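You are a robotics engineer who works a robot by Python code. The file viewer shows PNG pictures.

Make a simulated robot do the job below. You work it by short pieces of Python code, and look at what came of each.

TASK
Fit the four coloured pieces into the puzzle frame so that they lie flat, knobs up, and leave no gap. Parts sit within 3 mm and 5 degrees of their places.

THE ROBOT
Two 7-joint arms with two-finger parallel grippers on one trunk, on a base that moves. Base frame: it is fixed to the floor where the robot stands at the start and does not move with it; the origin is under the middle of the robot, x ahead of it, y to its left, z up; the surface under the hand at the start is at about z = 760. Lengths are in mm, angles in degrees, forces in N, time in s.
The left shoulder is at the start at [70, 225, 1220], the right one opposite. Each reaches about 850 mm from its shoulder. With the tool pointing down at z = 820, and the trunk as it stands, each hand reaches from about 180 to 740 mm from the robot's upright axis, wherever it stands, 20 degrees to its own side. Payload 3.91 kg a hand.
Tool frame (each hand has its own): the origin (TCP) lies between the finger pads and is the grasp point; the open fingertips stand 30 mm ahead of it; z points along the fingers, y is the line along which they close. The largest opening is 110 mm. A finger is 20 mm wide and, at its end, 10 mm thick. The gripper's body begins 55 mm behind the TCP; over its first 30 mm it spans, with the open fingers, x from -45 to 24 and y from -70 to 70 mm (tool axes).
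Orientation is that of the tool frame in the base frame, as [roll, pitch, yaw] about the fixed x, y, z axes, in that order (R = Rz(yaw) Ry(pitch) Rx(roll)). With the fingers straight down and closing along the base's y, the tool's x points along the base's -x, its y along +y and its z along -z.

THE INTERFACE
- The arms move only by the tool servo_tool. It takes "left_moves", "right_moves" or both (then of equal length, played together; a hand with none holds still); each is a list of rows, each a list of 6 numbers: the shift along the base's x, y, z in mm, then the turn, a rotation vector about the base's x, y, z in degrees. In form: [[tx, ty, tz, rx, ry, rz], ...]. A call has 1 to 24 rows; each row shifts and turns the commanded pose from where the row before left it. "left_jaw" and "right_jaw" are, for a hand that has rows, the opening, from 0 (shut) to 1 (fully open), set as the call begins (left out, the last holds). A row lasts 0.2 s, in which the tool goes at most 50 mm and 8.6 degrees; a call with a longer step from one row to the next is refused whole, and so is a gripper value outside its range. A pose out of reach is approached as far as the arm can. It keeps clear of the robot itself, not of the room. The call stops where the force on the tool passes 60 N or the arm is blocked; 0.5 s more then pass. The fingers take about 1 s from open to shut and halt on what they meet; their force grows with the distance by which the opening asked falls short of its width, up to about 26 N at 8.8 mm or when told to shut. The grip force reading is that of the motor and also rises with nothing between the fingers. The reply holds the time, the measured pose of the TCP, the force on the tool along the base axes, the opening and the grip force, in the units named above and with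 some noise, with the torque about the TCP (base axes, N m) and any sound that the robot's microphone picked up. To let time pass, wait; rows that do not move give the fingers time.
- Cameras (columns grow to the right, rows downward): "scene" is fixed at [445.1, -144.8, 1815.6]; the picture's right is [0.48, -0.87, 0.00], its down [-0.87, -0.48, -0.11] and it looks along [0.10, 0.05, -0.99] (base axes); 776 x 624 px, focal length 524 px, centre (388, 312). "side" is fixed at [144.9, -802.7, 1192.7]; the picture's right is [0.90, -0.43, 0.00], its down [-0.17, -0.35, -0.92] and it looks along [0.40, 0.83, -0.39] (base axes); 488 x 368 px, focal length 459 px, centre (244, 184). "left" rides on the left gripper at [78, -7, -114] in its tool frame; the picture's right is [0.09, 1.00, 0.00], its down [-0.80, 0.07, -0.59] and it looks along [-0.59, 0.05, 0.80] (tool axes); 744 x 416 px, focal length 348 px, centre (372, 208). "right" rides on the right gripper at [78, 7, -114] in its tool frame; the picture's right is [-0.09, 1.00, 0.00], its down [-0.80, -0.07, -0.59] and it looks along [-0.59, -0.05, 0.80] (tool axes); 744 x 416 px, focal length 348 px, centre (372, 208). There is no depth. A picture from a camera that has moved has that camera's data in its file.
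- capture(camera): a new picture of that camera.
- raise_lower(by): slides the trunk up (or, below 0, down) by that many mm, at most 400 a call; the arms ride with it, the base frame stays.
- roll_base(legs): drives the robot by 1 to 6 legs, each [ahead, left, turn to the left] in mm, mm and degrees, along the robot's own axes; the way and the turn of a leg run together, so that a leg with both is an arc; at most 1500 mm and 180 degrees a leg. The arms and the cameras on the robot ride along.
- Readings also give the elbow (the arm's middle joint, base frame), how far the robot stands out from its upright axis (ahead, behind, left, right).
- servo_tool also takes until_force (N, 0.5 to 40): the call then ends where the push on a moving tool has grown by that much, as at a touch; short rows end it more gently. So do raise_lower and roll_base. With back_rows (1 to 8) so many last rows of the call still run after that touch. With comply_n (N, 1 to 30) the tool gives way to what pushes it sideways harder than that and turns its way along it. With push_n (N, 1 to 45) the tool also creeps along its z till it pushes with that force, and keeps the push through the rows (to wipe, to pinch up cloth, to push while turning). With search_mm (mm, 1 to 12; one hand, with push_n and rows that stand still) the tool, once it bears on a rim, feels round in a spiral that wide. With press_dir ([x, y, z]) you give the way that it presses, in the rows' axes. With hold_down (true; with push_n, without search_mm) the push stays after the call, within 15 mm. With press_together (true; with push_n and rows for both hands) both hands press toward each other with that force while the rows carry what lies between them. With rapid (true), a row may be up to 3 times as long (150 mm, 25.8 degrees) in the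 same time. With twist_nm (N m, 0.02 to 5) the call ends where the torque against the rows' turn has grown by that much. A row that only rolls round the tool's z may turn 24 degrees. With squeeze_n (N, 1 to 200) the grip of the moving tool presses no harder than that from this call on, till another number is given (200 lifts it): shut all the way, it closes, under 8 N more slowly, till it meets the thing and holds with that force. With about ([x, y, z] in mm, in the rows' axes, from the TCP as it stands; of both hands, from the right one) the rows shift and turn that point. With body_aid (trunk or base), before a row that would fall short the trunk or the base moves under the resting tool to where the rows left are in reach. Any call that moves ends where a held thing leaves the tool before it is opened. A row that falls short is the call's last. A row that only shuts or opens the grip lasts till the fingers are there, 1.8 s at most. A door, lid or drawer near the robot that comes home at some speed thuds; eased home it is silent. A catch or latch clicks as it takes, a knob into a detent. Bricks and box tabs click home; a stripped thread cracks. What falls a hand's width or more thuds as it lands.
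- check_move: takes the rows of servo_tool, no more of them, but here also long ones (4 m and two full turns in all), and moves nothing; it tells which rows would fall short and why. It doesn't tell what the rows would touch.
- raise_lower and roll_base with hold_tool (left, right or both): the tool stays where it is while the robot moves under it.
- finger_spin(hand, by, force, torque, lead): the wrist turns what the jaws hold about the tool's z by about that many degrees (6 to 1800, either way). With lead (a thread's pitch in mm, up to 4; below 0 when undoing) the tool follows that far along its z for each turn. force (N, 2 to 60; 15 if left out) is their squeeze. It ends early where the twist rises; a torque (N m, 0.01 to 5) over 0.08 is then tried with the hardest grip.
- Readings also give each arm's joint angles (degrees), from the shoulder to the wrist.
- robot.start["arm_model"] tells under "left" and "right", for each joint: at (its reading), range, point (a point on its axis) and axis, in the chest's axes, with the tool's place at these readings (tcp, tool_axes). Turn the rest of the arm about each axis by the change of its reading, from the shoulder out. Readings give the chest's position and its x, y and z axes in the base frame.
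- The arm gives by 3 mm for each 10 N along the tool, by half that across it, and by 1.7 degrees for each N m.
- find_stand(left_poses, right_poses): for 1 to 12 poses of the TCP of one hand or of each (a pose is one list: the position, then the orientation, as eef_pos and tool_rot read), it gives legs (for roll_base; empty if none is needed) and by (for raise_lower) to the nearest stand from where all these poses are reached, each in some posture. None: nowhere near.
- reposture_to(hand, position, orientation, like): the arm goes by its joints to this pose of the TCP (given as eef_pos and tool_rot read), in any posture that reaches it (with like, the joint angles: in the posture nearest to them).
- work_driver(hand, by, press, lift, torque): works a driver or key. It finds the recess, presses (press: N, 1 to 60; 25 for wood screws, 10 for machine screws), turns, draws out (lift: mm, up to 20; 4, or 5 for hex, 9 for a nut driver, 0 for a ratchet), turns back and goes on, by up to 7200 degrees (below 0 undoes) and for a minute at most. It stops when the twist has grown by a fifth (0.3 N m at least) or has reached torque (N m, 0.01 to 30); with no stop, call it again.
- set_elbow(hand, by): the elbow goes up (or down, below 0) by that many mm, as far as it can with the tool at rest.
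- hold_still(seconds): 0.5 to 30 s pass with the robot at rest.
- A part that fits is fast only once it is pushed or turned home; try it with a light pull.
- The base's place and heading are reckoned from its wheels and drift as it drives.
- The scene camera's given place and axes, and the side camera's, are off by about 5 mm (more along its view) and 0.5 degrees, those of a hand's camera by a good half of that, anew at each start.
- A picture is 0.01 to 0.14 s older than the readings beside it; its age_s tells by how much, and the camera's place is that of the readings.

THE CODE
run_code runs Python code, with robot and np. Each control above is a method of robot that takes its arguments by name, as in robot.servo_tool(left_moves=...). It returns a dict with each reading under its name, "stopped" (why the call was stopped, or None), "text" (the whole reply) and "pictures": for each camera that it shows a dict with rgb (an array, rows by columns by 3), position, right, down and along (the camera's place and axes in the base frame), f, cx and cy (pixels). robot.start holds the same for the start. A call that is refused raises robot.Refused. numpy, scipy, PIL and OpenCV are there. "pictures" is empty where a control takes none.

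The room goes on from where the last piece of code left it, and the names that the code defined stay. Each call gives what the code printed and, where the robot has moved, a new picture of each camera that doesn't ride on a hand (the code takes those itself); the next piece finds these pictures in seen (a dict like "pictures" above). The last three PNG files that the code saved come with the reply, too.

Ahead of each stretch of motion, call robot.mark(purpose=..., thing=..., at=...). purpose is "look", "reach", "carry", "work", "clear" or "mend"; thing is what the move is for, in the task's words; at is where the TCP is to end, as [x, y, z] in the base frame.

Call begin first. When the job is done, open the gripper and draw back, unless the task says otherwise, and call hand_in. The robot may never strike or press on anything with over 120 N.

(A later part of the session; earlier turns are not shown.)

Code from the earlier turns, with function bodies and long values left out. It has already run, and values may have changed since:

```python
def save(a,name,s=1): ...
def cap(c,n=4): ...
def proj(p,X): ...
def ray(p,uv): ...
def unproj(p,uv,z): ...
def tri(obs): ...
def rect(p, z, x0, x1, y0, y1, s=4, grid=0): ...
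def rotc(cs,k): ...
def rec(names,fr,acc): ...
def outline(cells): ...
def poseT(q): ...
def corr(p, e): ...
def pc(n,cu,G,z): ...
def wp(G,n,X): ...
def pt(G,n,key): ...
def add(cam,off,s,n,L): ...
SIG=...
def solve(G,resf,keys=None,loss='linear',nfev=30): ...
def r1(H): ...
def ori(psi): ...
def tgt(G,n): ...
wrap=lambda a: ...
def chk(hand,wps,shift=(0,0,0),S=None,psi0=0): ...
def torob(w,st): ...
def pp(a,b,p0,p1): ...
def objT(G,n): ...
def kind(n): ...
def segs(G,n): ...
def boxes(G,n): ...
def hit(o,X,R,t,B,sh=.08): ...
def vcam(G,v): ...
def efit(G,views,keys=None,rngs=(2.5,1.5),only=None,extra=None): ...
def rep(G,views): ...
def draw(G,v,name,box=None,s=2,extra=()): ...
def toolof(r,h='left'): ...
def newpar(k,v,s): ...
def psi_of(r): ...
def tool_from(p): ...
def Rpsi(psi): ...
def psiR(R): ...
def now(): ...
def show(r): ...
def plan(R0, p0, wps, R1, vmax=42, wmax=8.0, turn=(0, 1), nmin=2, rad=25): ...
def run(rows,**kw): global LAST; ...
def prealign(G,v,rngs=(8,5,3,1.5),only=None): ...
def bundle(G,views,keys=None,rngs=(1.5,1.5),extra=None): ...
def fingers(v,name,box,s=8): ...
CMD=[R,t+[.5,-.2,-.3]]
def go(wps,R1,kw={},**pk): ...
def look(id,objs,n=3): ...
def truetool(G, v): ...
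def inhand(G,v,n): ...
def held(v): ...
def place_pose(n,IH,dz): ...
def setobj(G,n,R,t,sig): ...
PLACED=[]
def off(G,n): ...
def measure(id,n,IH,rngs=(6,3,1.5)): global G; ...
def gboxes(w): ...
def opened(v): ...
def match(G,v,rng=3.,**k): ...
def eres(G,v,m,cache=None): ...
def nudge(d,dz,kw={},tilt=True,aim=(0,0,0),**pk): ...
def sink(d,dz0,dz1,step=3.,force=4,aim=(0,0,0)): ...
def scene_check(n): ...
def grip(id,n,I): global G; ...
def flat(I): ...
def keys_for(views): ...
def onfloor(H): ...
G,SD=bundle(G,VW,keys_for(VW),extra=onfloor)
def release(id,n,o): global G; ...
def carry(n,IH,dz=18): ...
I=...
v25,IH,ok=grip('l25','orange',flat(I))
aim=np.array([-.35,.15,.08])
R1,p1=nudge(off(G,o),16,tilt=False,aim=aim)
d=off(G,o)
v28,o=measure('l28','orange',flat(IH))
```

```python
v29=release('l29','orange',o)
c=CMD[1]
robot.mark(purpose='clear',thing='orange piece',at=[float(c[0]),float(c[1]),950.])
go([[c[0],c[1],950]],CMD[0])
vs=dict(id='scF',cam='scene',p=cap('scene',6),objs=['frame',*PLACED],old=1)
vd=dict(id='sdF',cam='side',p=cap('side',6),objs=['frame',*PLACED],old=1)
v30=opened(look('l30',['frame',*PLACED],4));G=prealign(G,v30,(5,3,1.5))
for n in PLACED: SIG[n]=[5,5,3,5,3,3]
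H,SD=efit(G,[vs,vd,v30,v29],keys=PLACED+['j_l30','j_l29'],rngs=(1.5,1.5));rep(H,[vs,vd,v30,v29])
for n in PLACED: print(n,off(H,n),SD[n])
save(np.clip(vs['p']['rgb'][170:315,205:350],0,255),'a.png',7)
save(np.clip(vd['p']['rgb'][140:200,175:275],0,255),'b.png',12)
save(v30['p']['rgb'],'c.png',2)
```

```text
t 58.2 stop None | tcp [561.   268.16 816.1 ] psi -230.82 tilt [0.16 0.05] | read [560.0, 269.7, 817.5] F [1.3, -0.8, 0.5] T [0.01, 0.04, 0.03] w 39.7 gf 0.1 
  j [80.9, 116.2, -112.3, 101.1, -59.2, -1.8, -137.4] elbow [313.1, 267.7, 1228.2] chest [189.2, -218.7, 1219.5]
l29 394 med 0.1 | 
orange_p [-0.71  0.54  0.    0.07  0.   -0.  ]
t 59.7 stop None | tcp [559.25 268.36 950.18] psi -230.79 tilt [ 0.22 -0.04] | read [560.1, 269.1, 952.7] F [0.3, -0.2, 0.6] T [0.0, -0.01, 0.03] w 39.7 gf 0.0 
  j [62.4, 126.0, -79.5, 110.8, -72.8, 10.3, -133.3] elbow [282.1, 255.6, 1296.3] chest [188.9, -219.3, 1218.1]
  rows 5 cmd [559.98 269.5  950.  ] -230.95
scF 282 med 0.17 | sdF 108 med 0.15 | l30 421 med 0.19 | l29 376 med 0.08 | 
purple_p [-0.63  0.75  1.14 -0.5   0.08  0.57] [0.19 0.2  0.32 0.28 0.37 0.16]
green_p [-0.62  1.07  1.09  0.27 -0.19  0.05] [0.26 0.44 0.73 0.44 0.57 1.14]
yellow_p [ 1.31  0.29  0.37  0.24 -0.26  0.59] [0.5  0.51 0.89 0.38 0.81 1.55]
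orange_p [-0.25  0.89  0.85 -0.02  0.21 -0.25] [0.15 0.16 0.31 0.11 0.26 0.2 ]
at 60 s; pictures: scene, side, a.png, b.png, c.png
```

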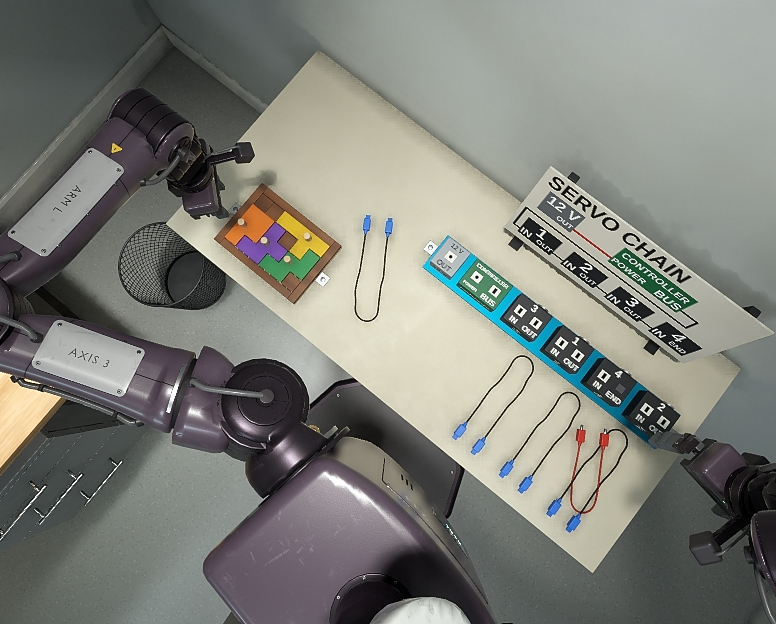

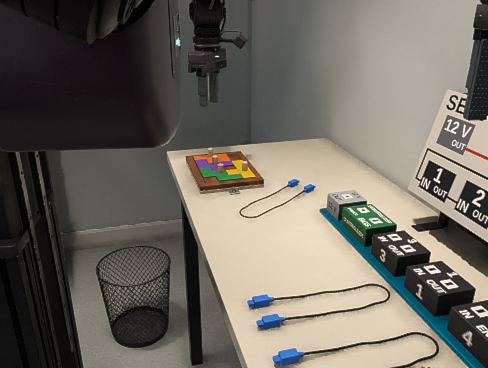

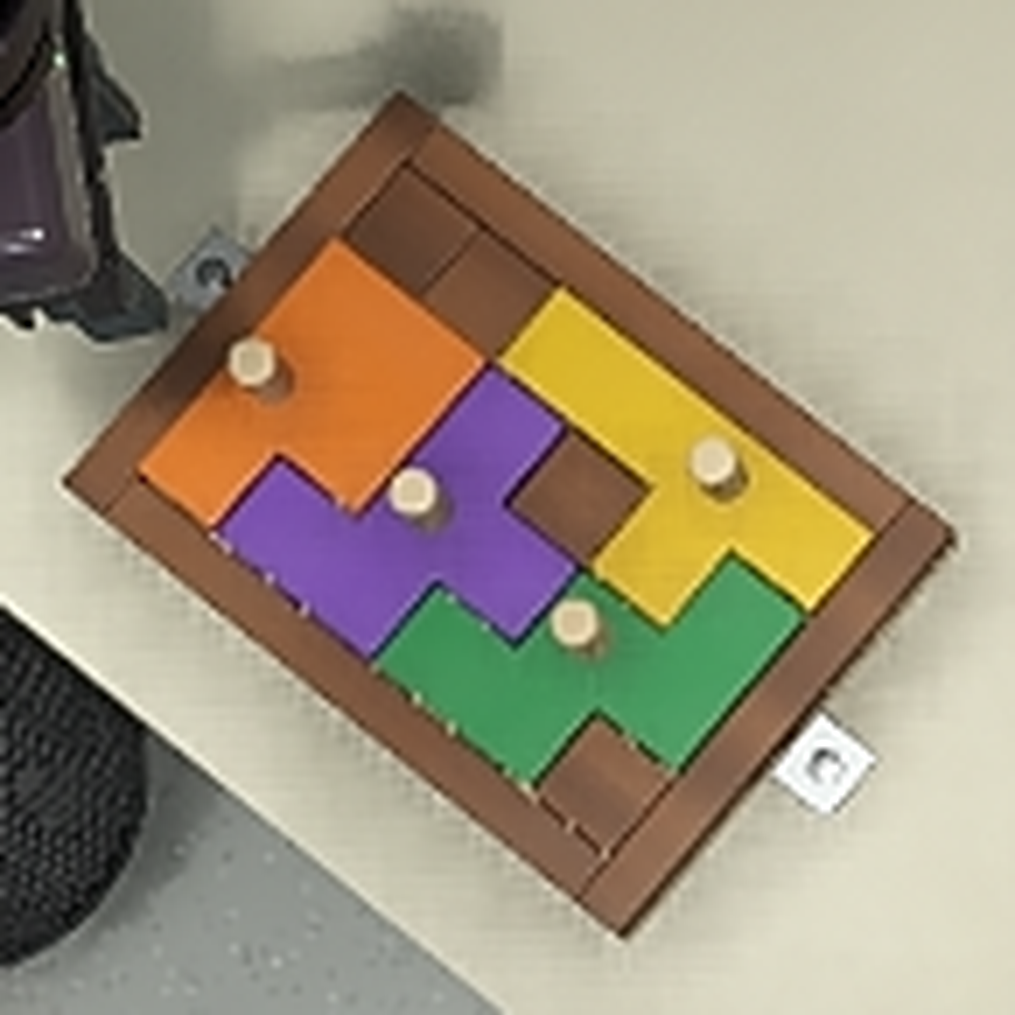

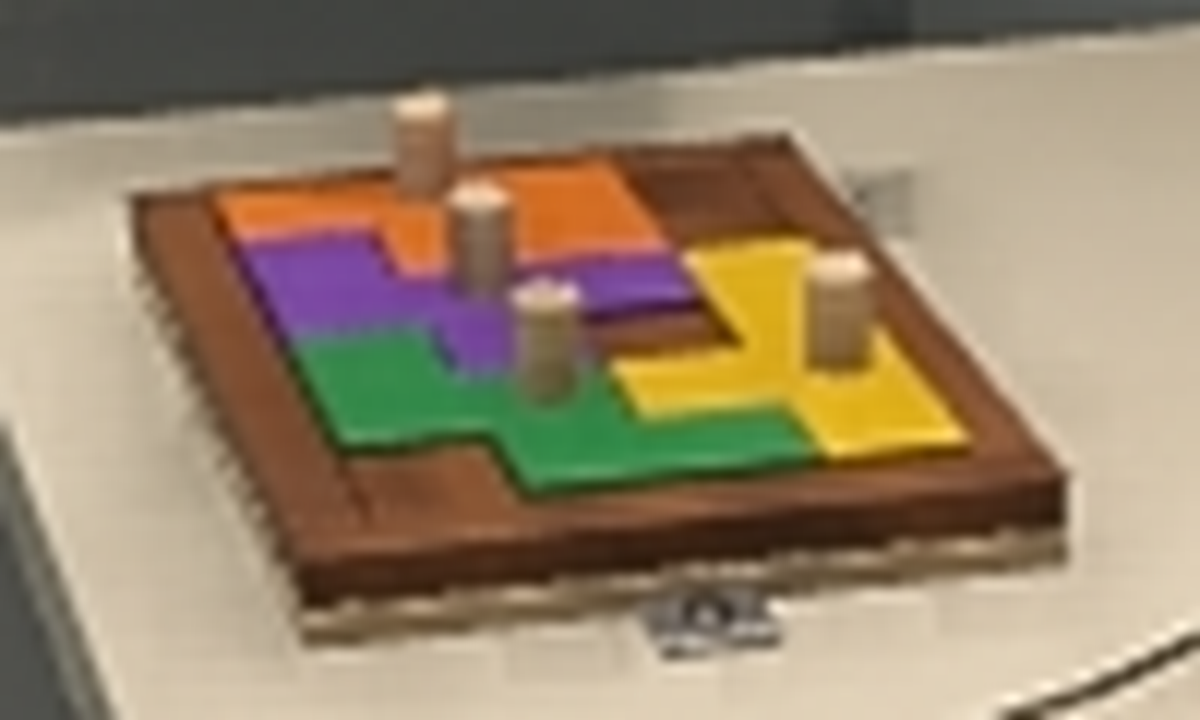

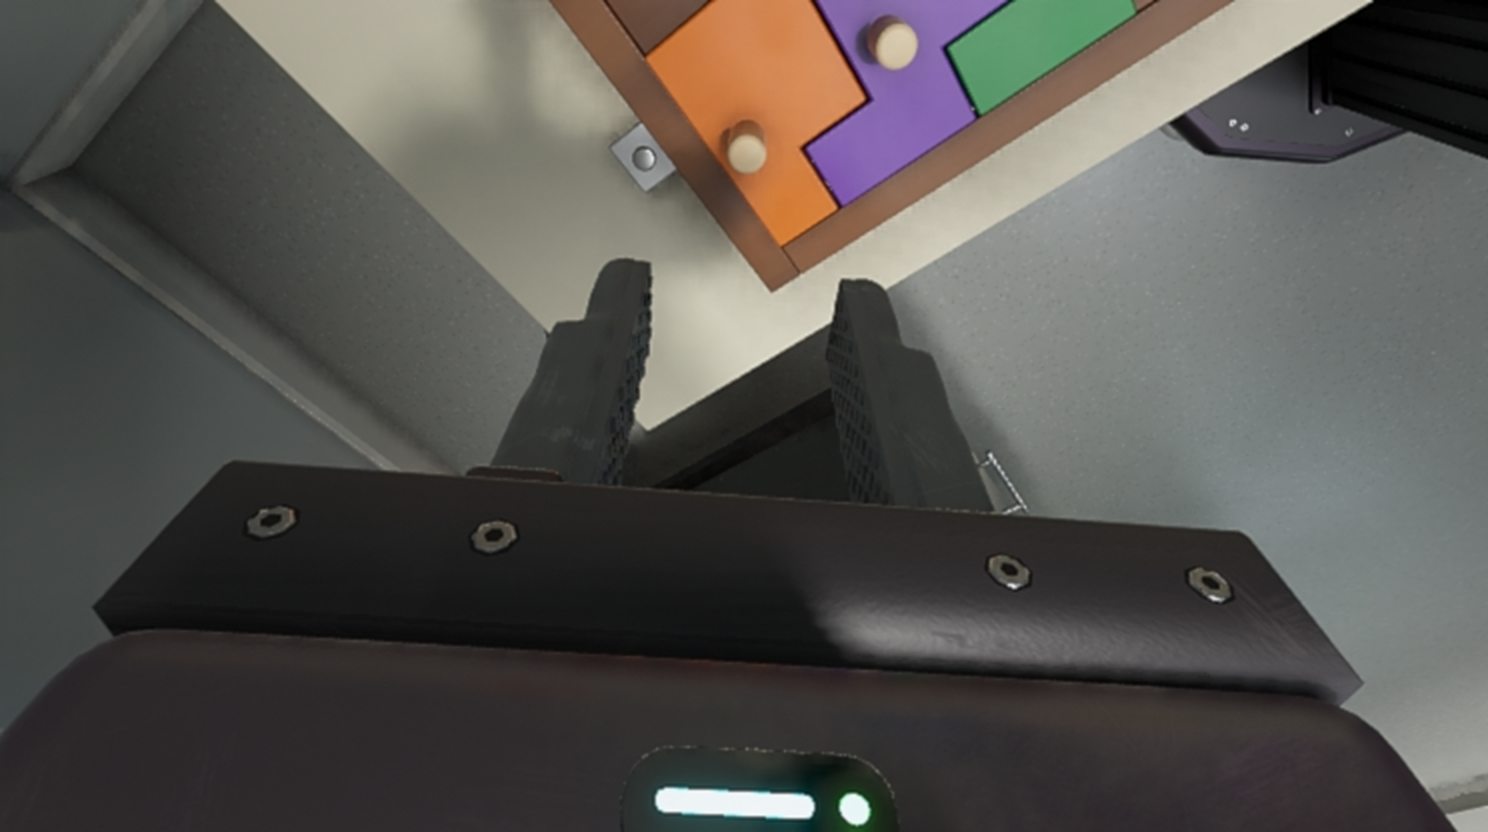

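Request:
hand_in()

```text
Handed in.
```

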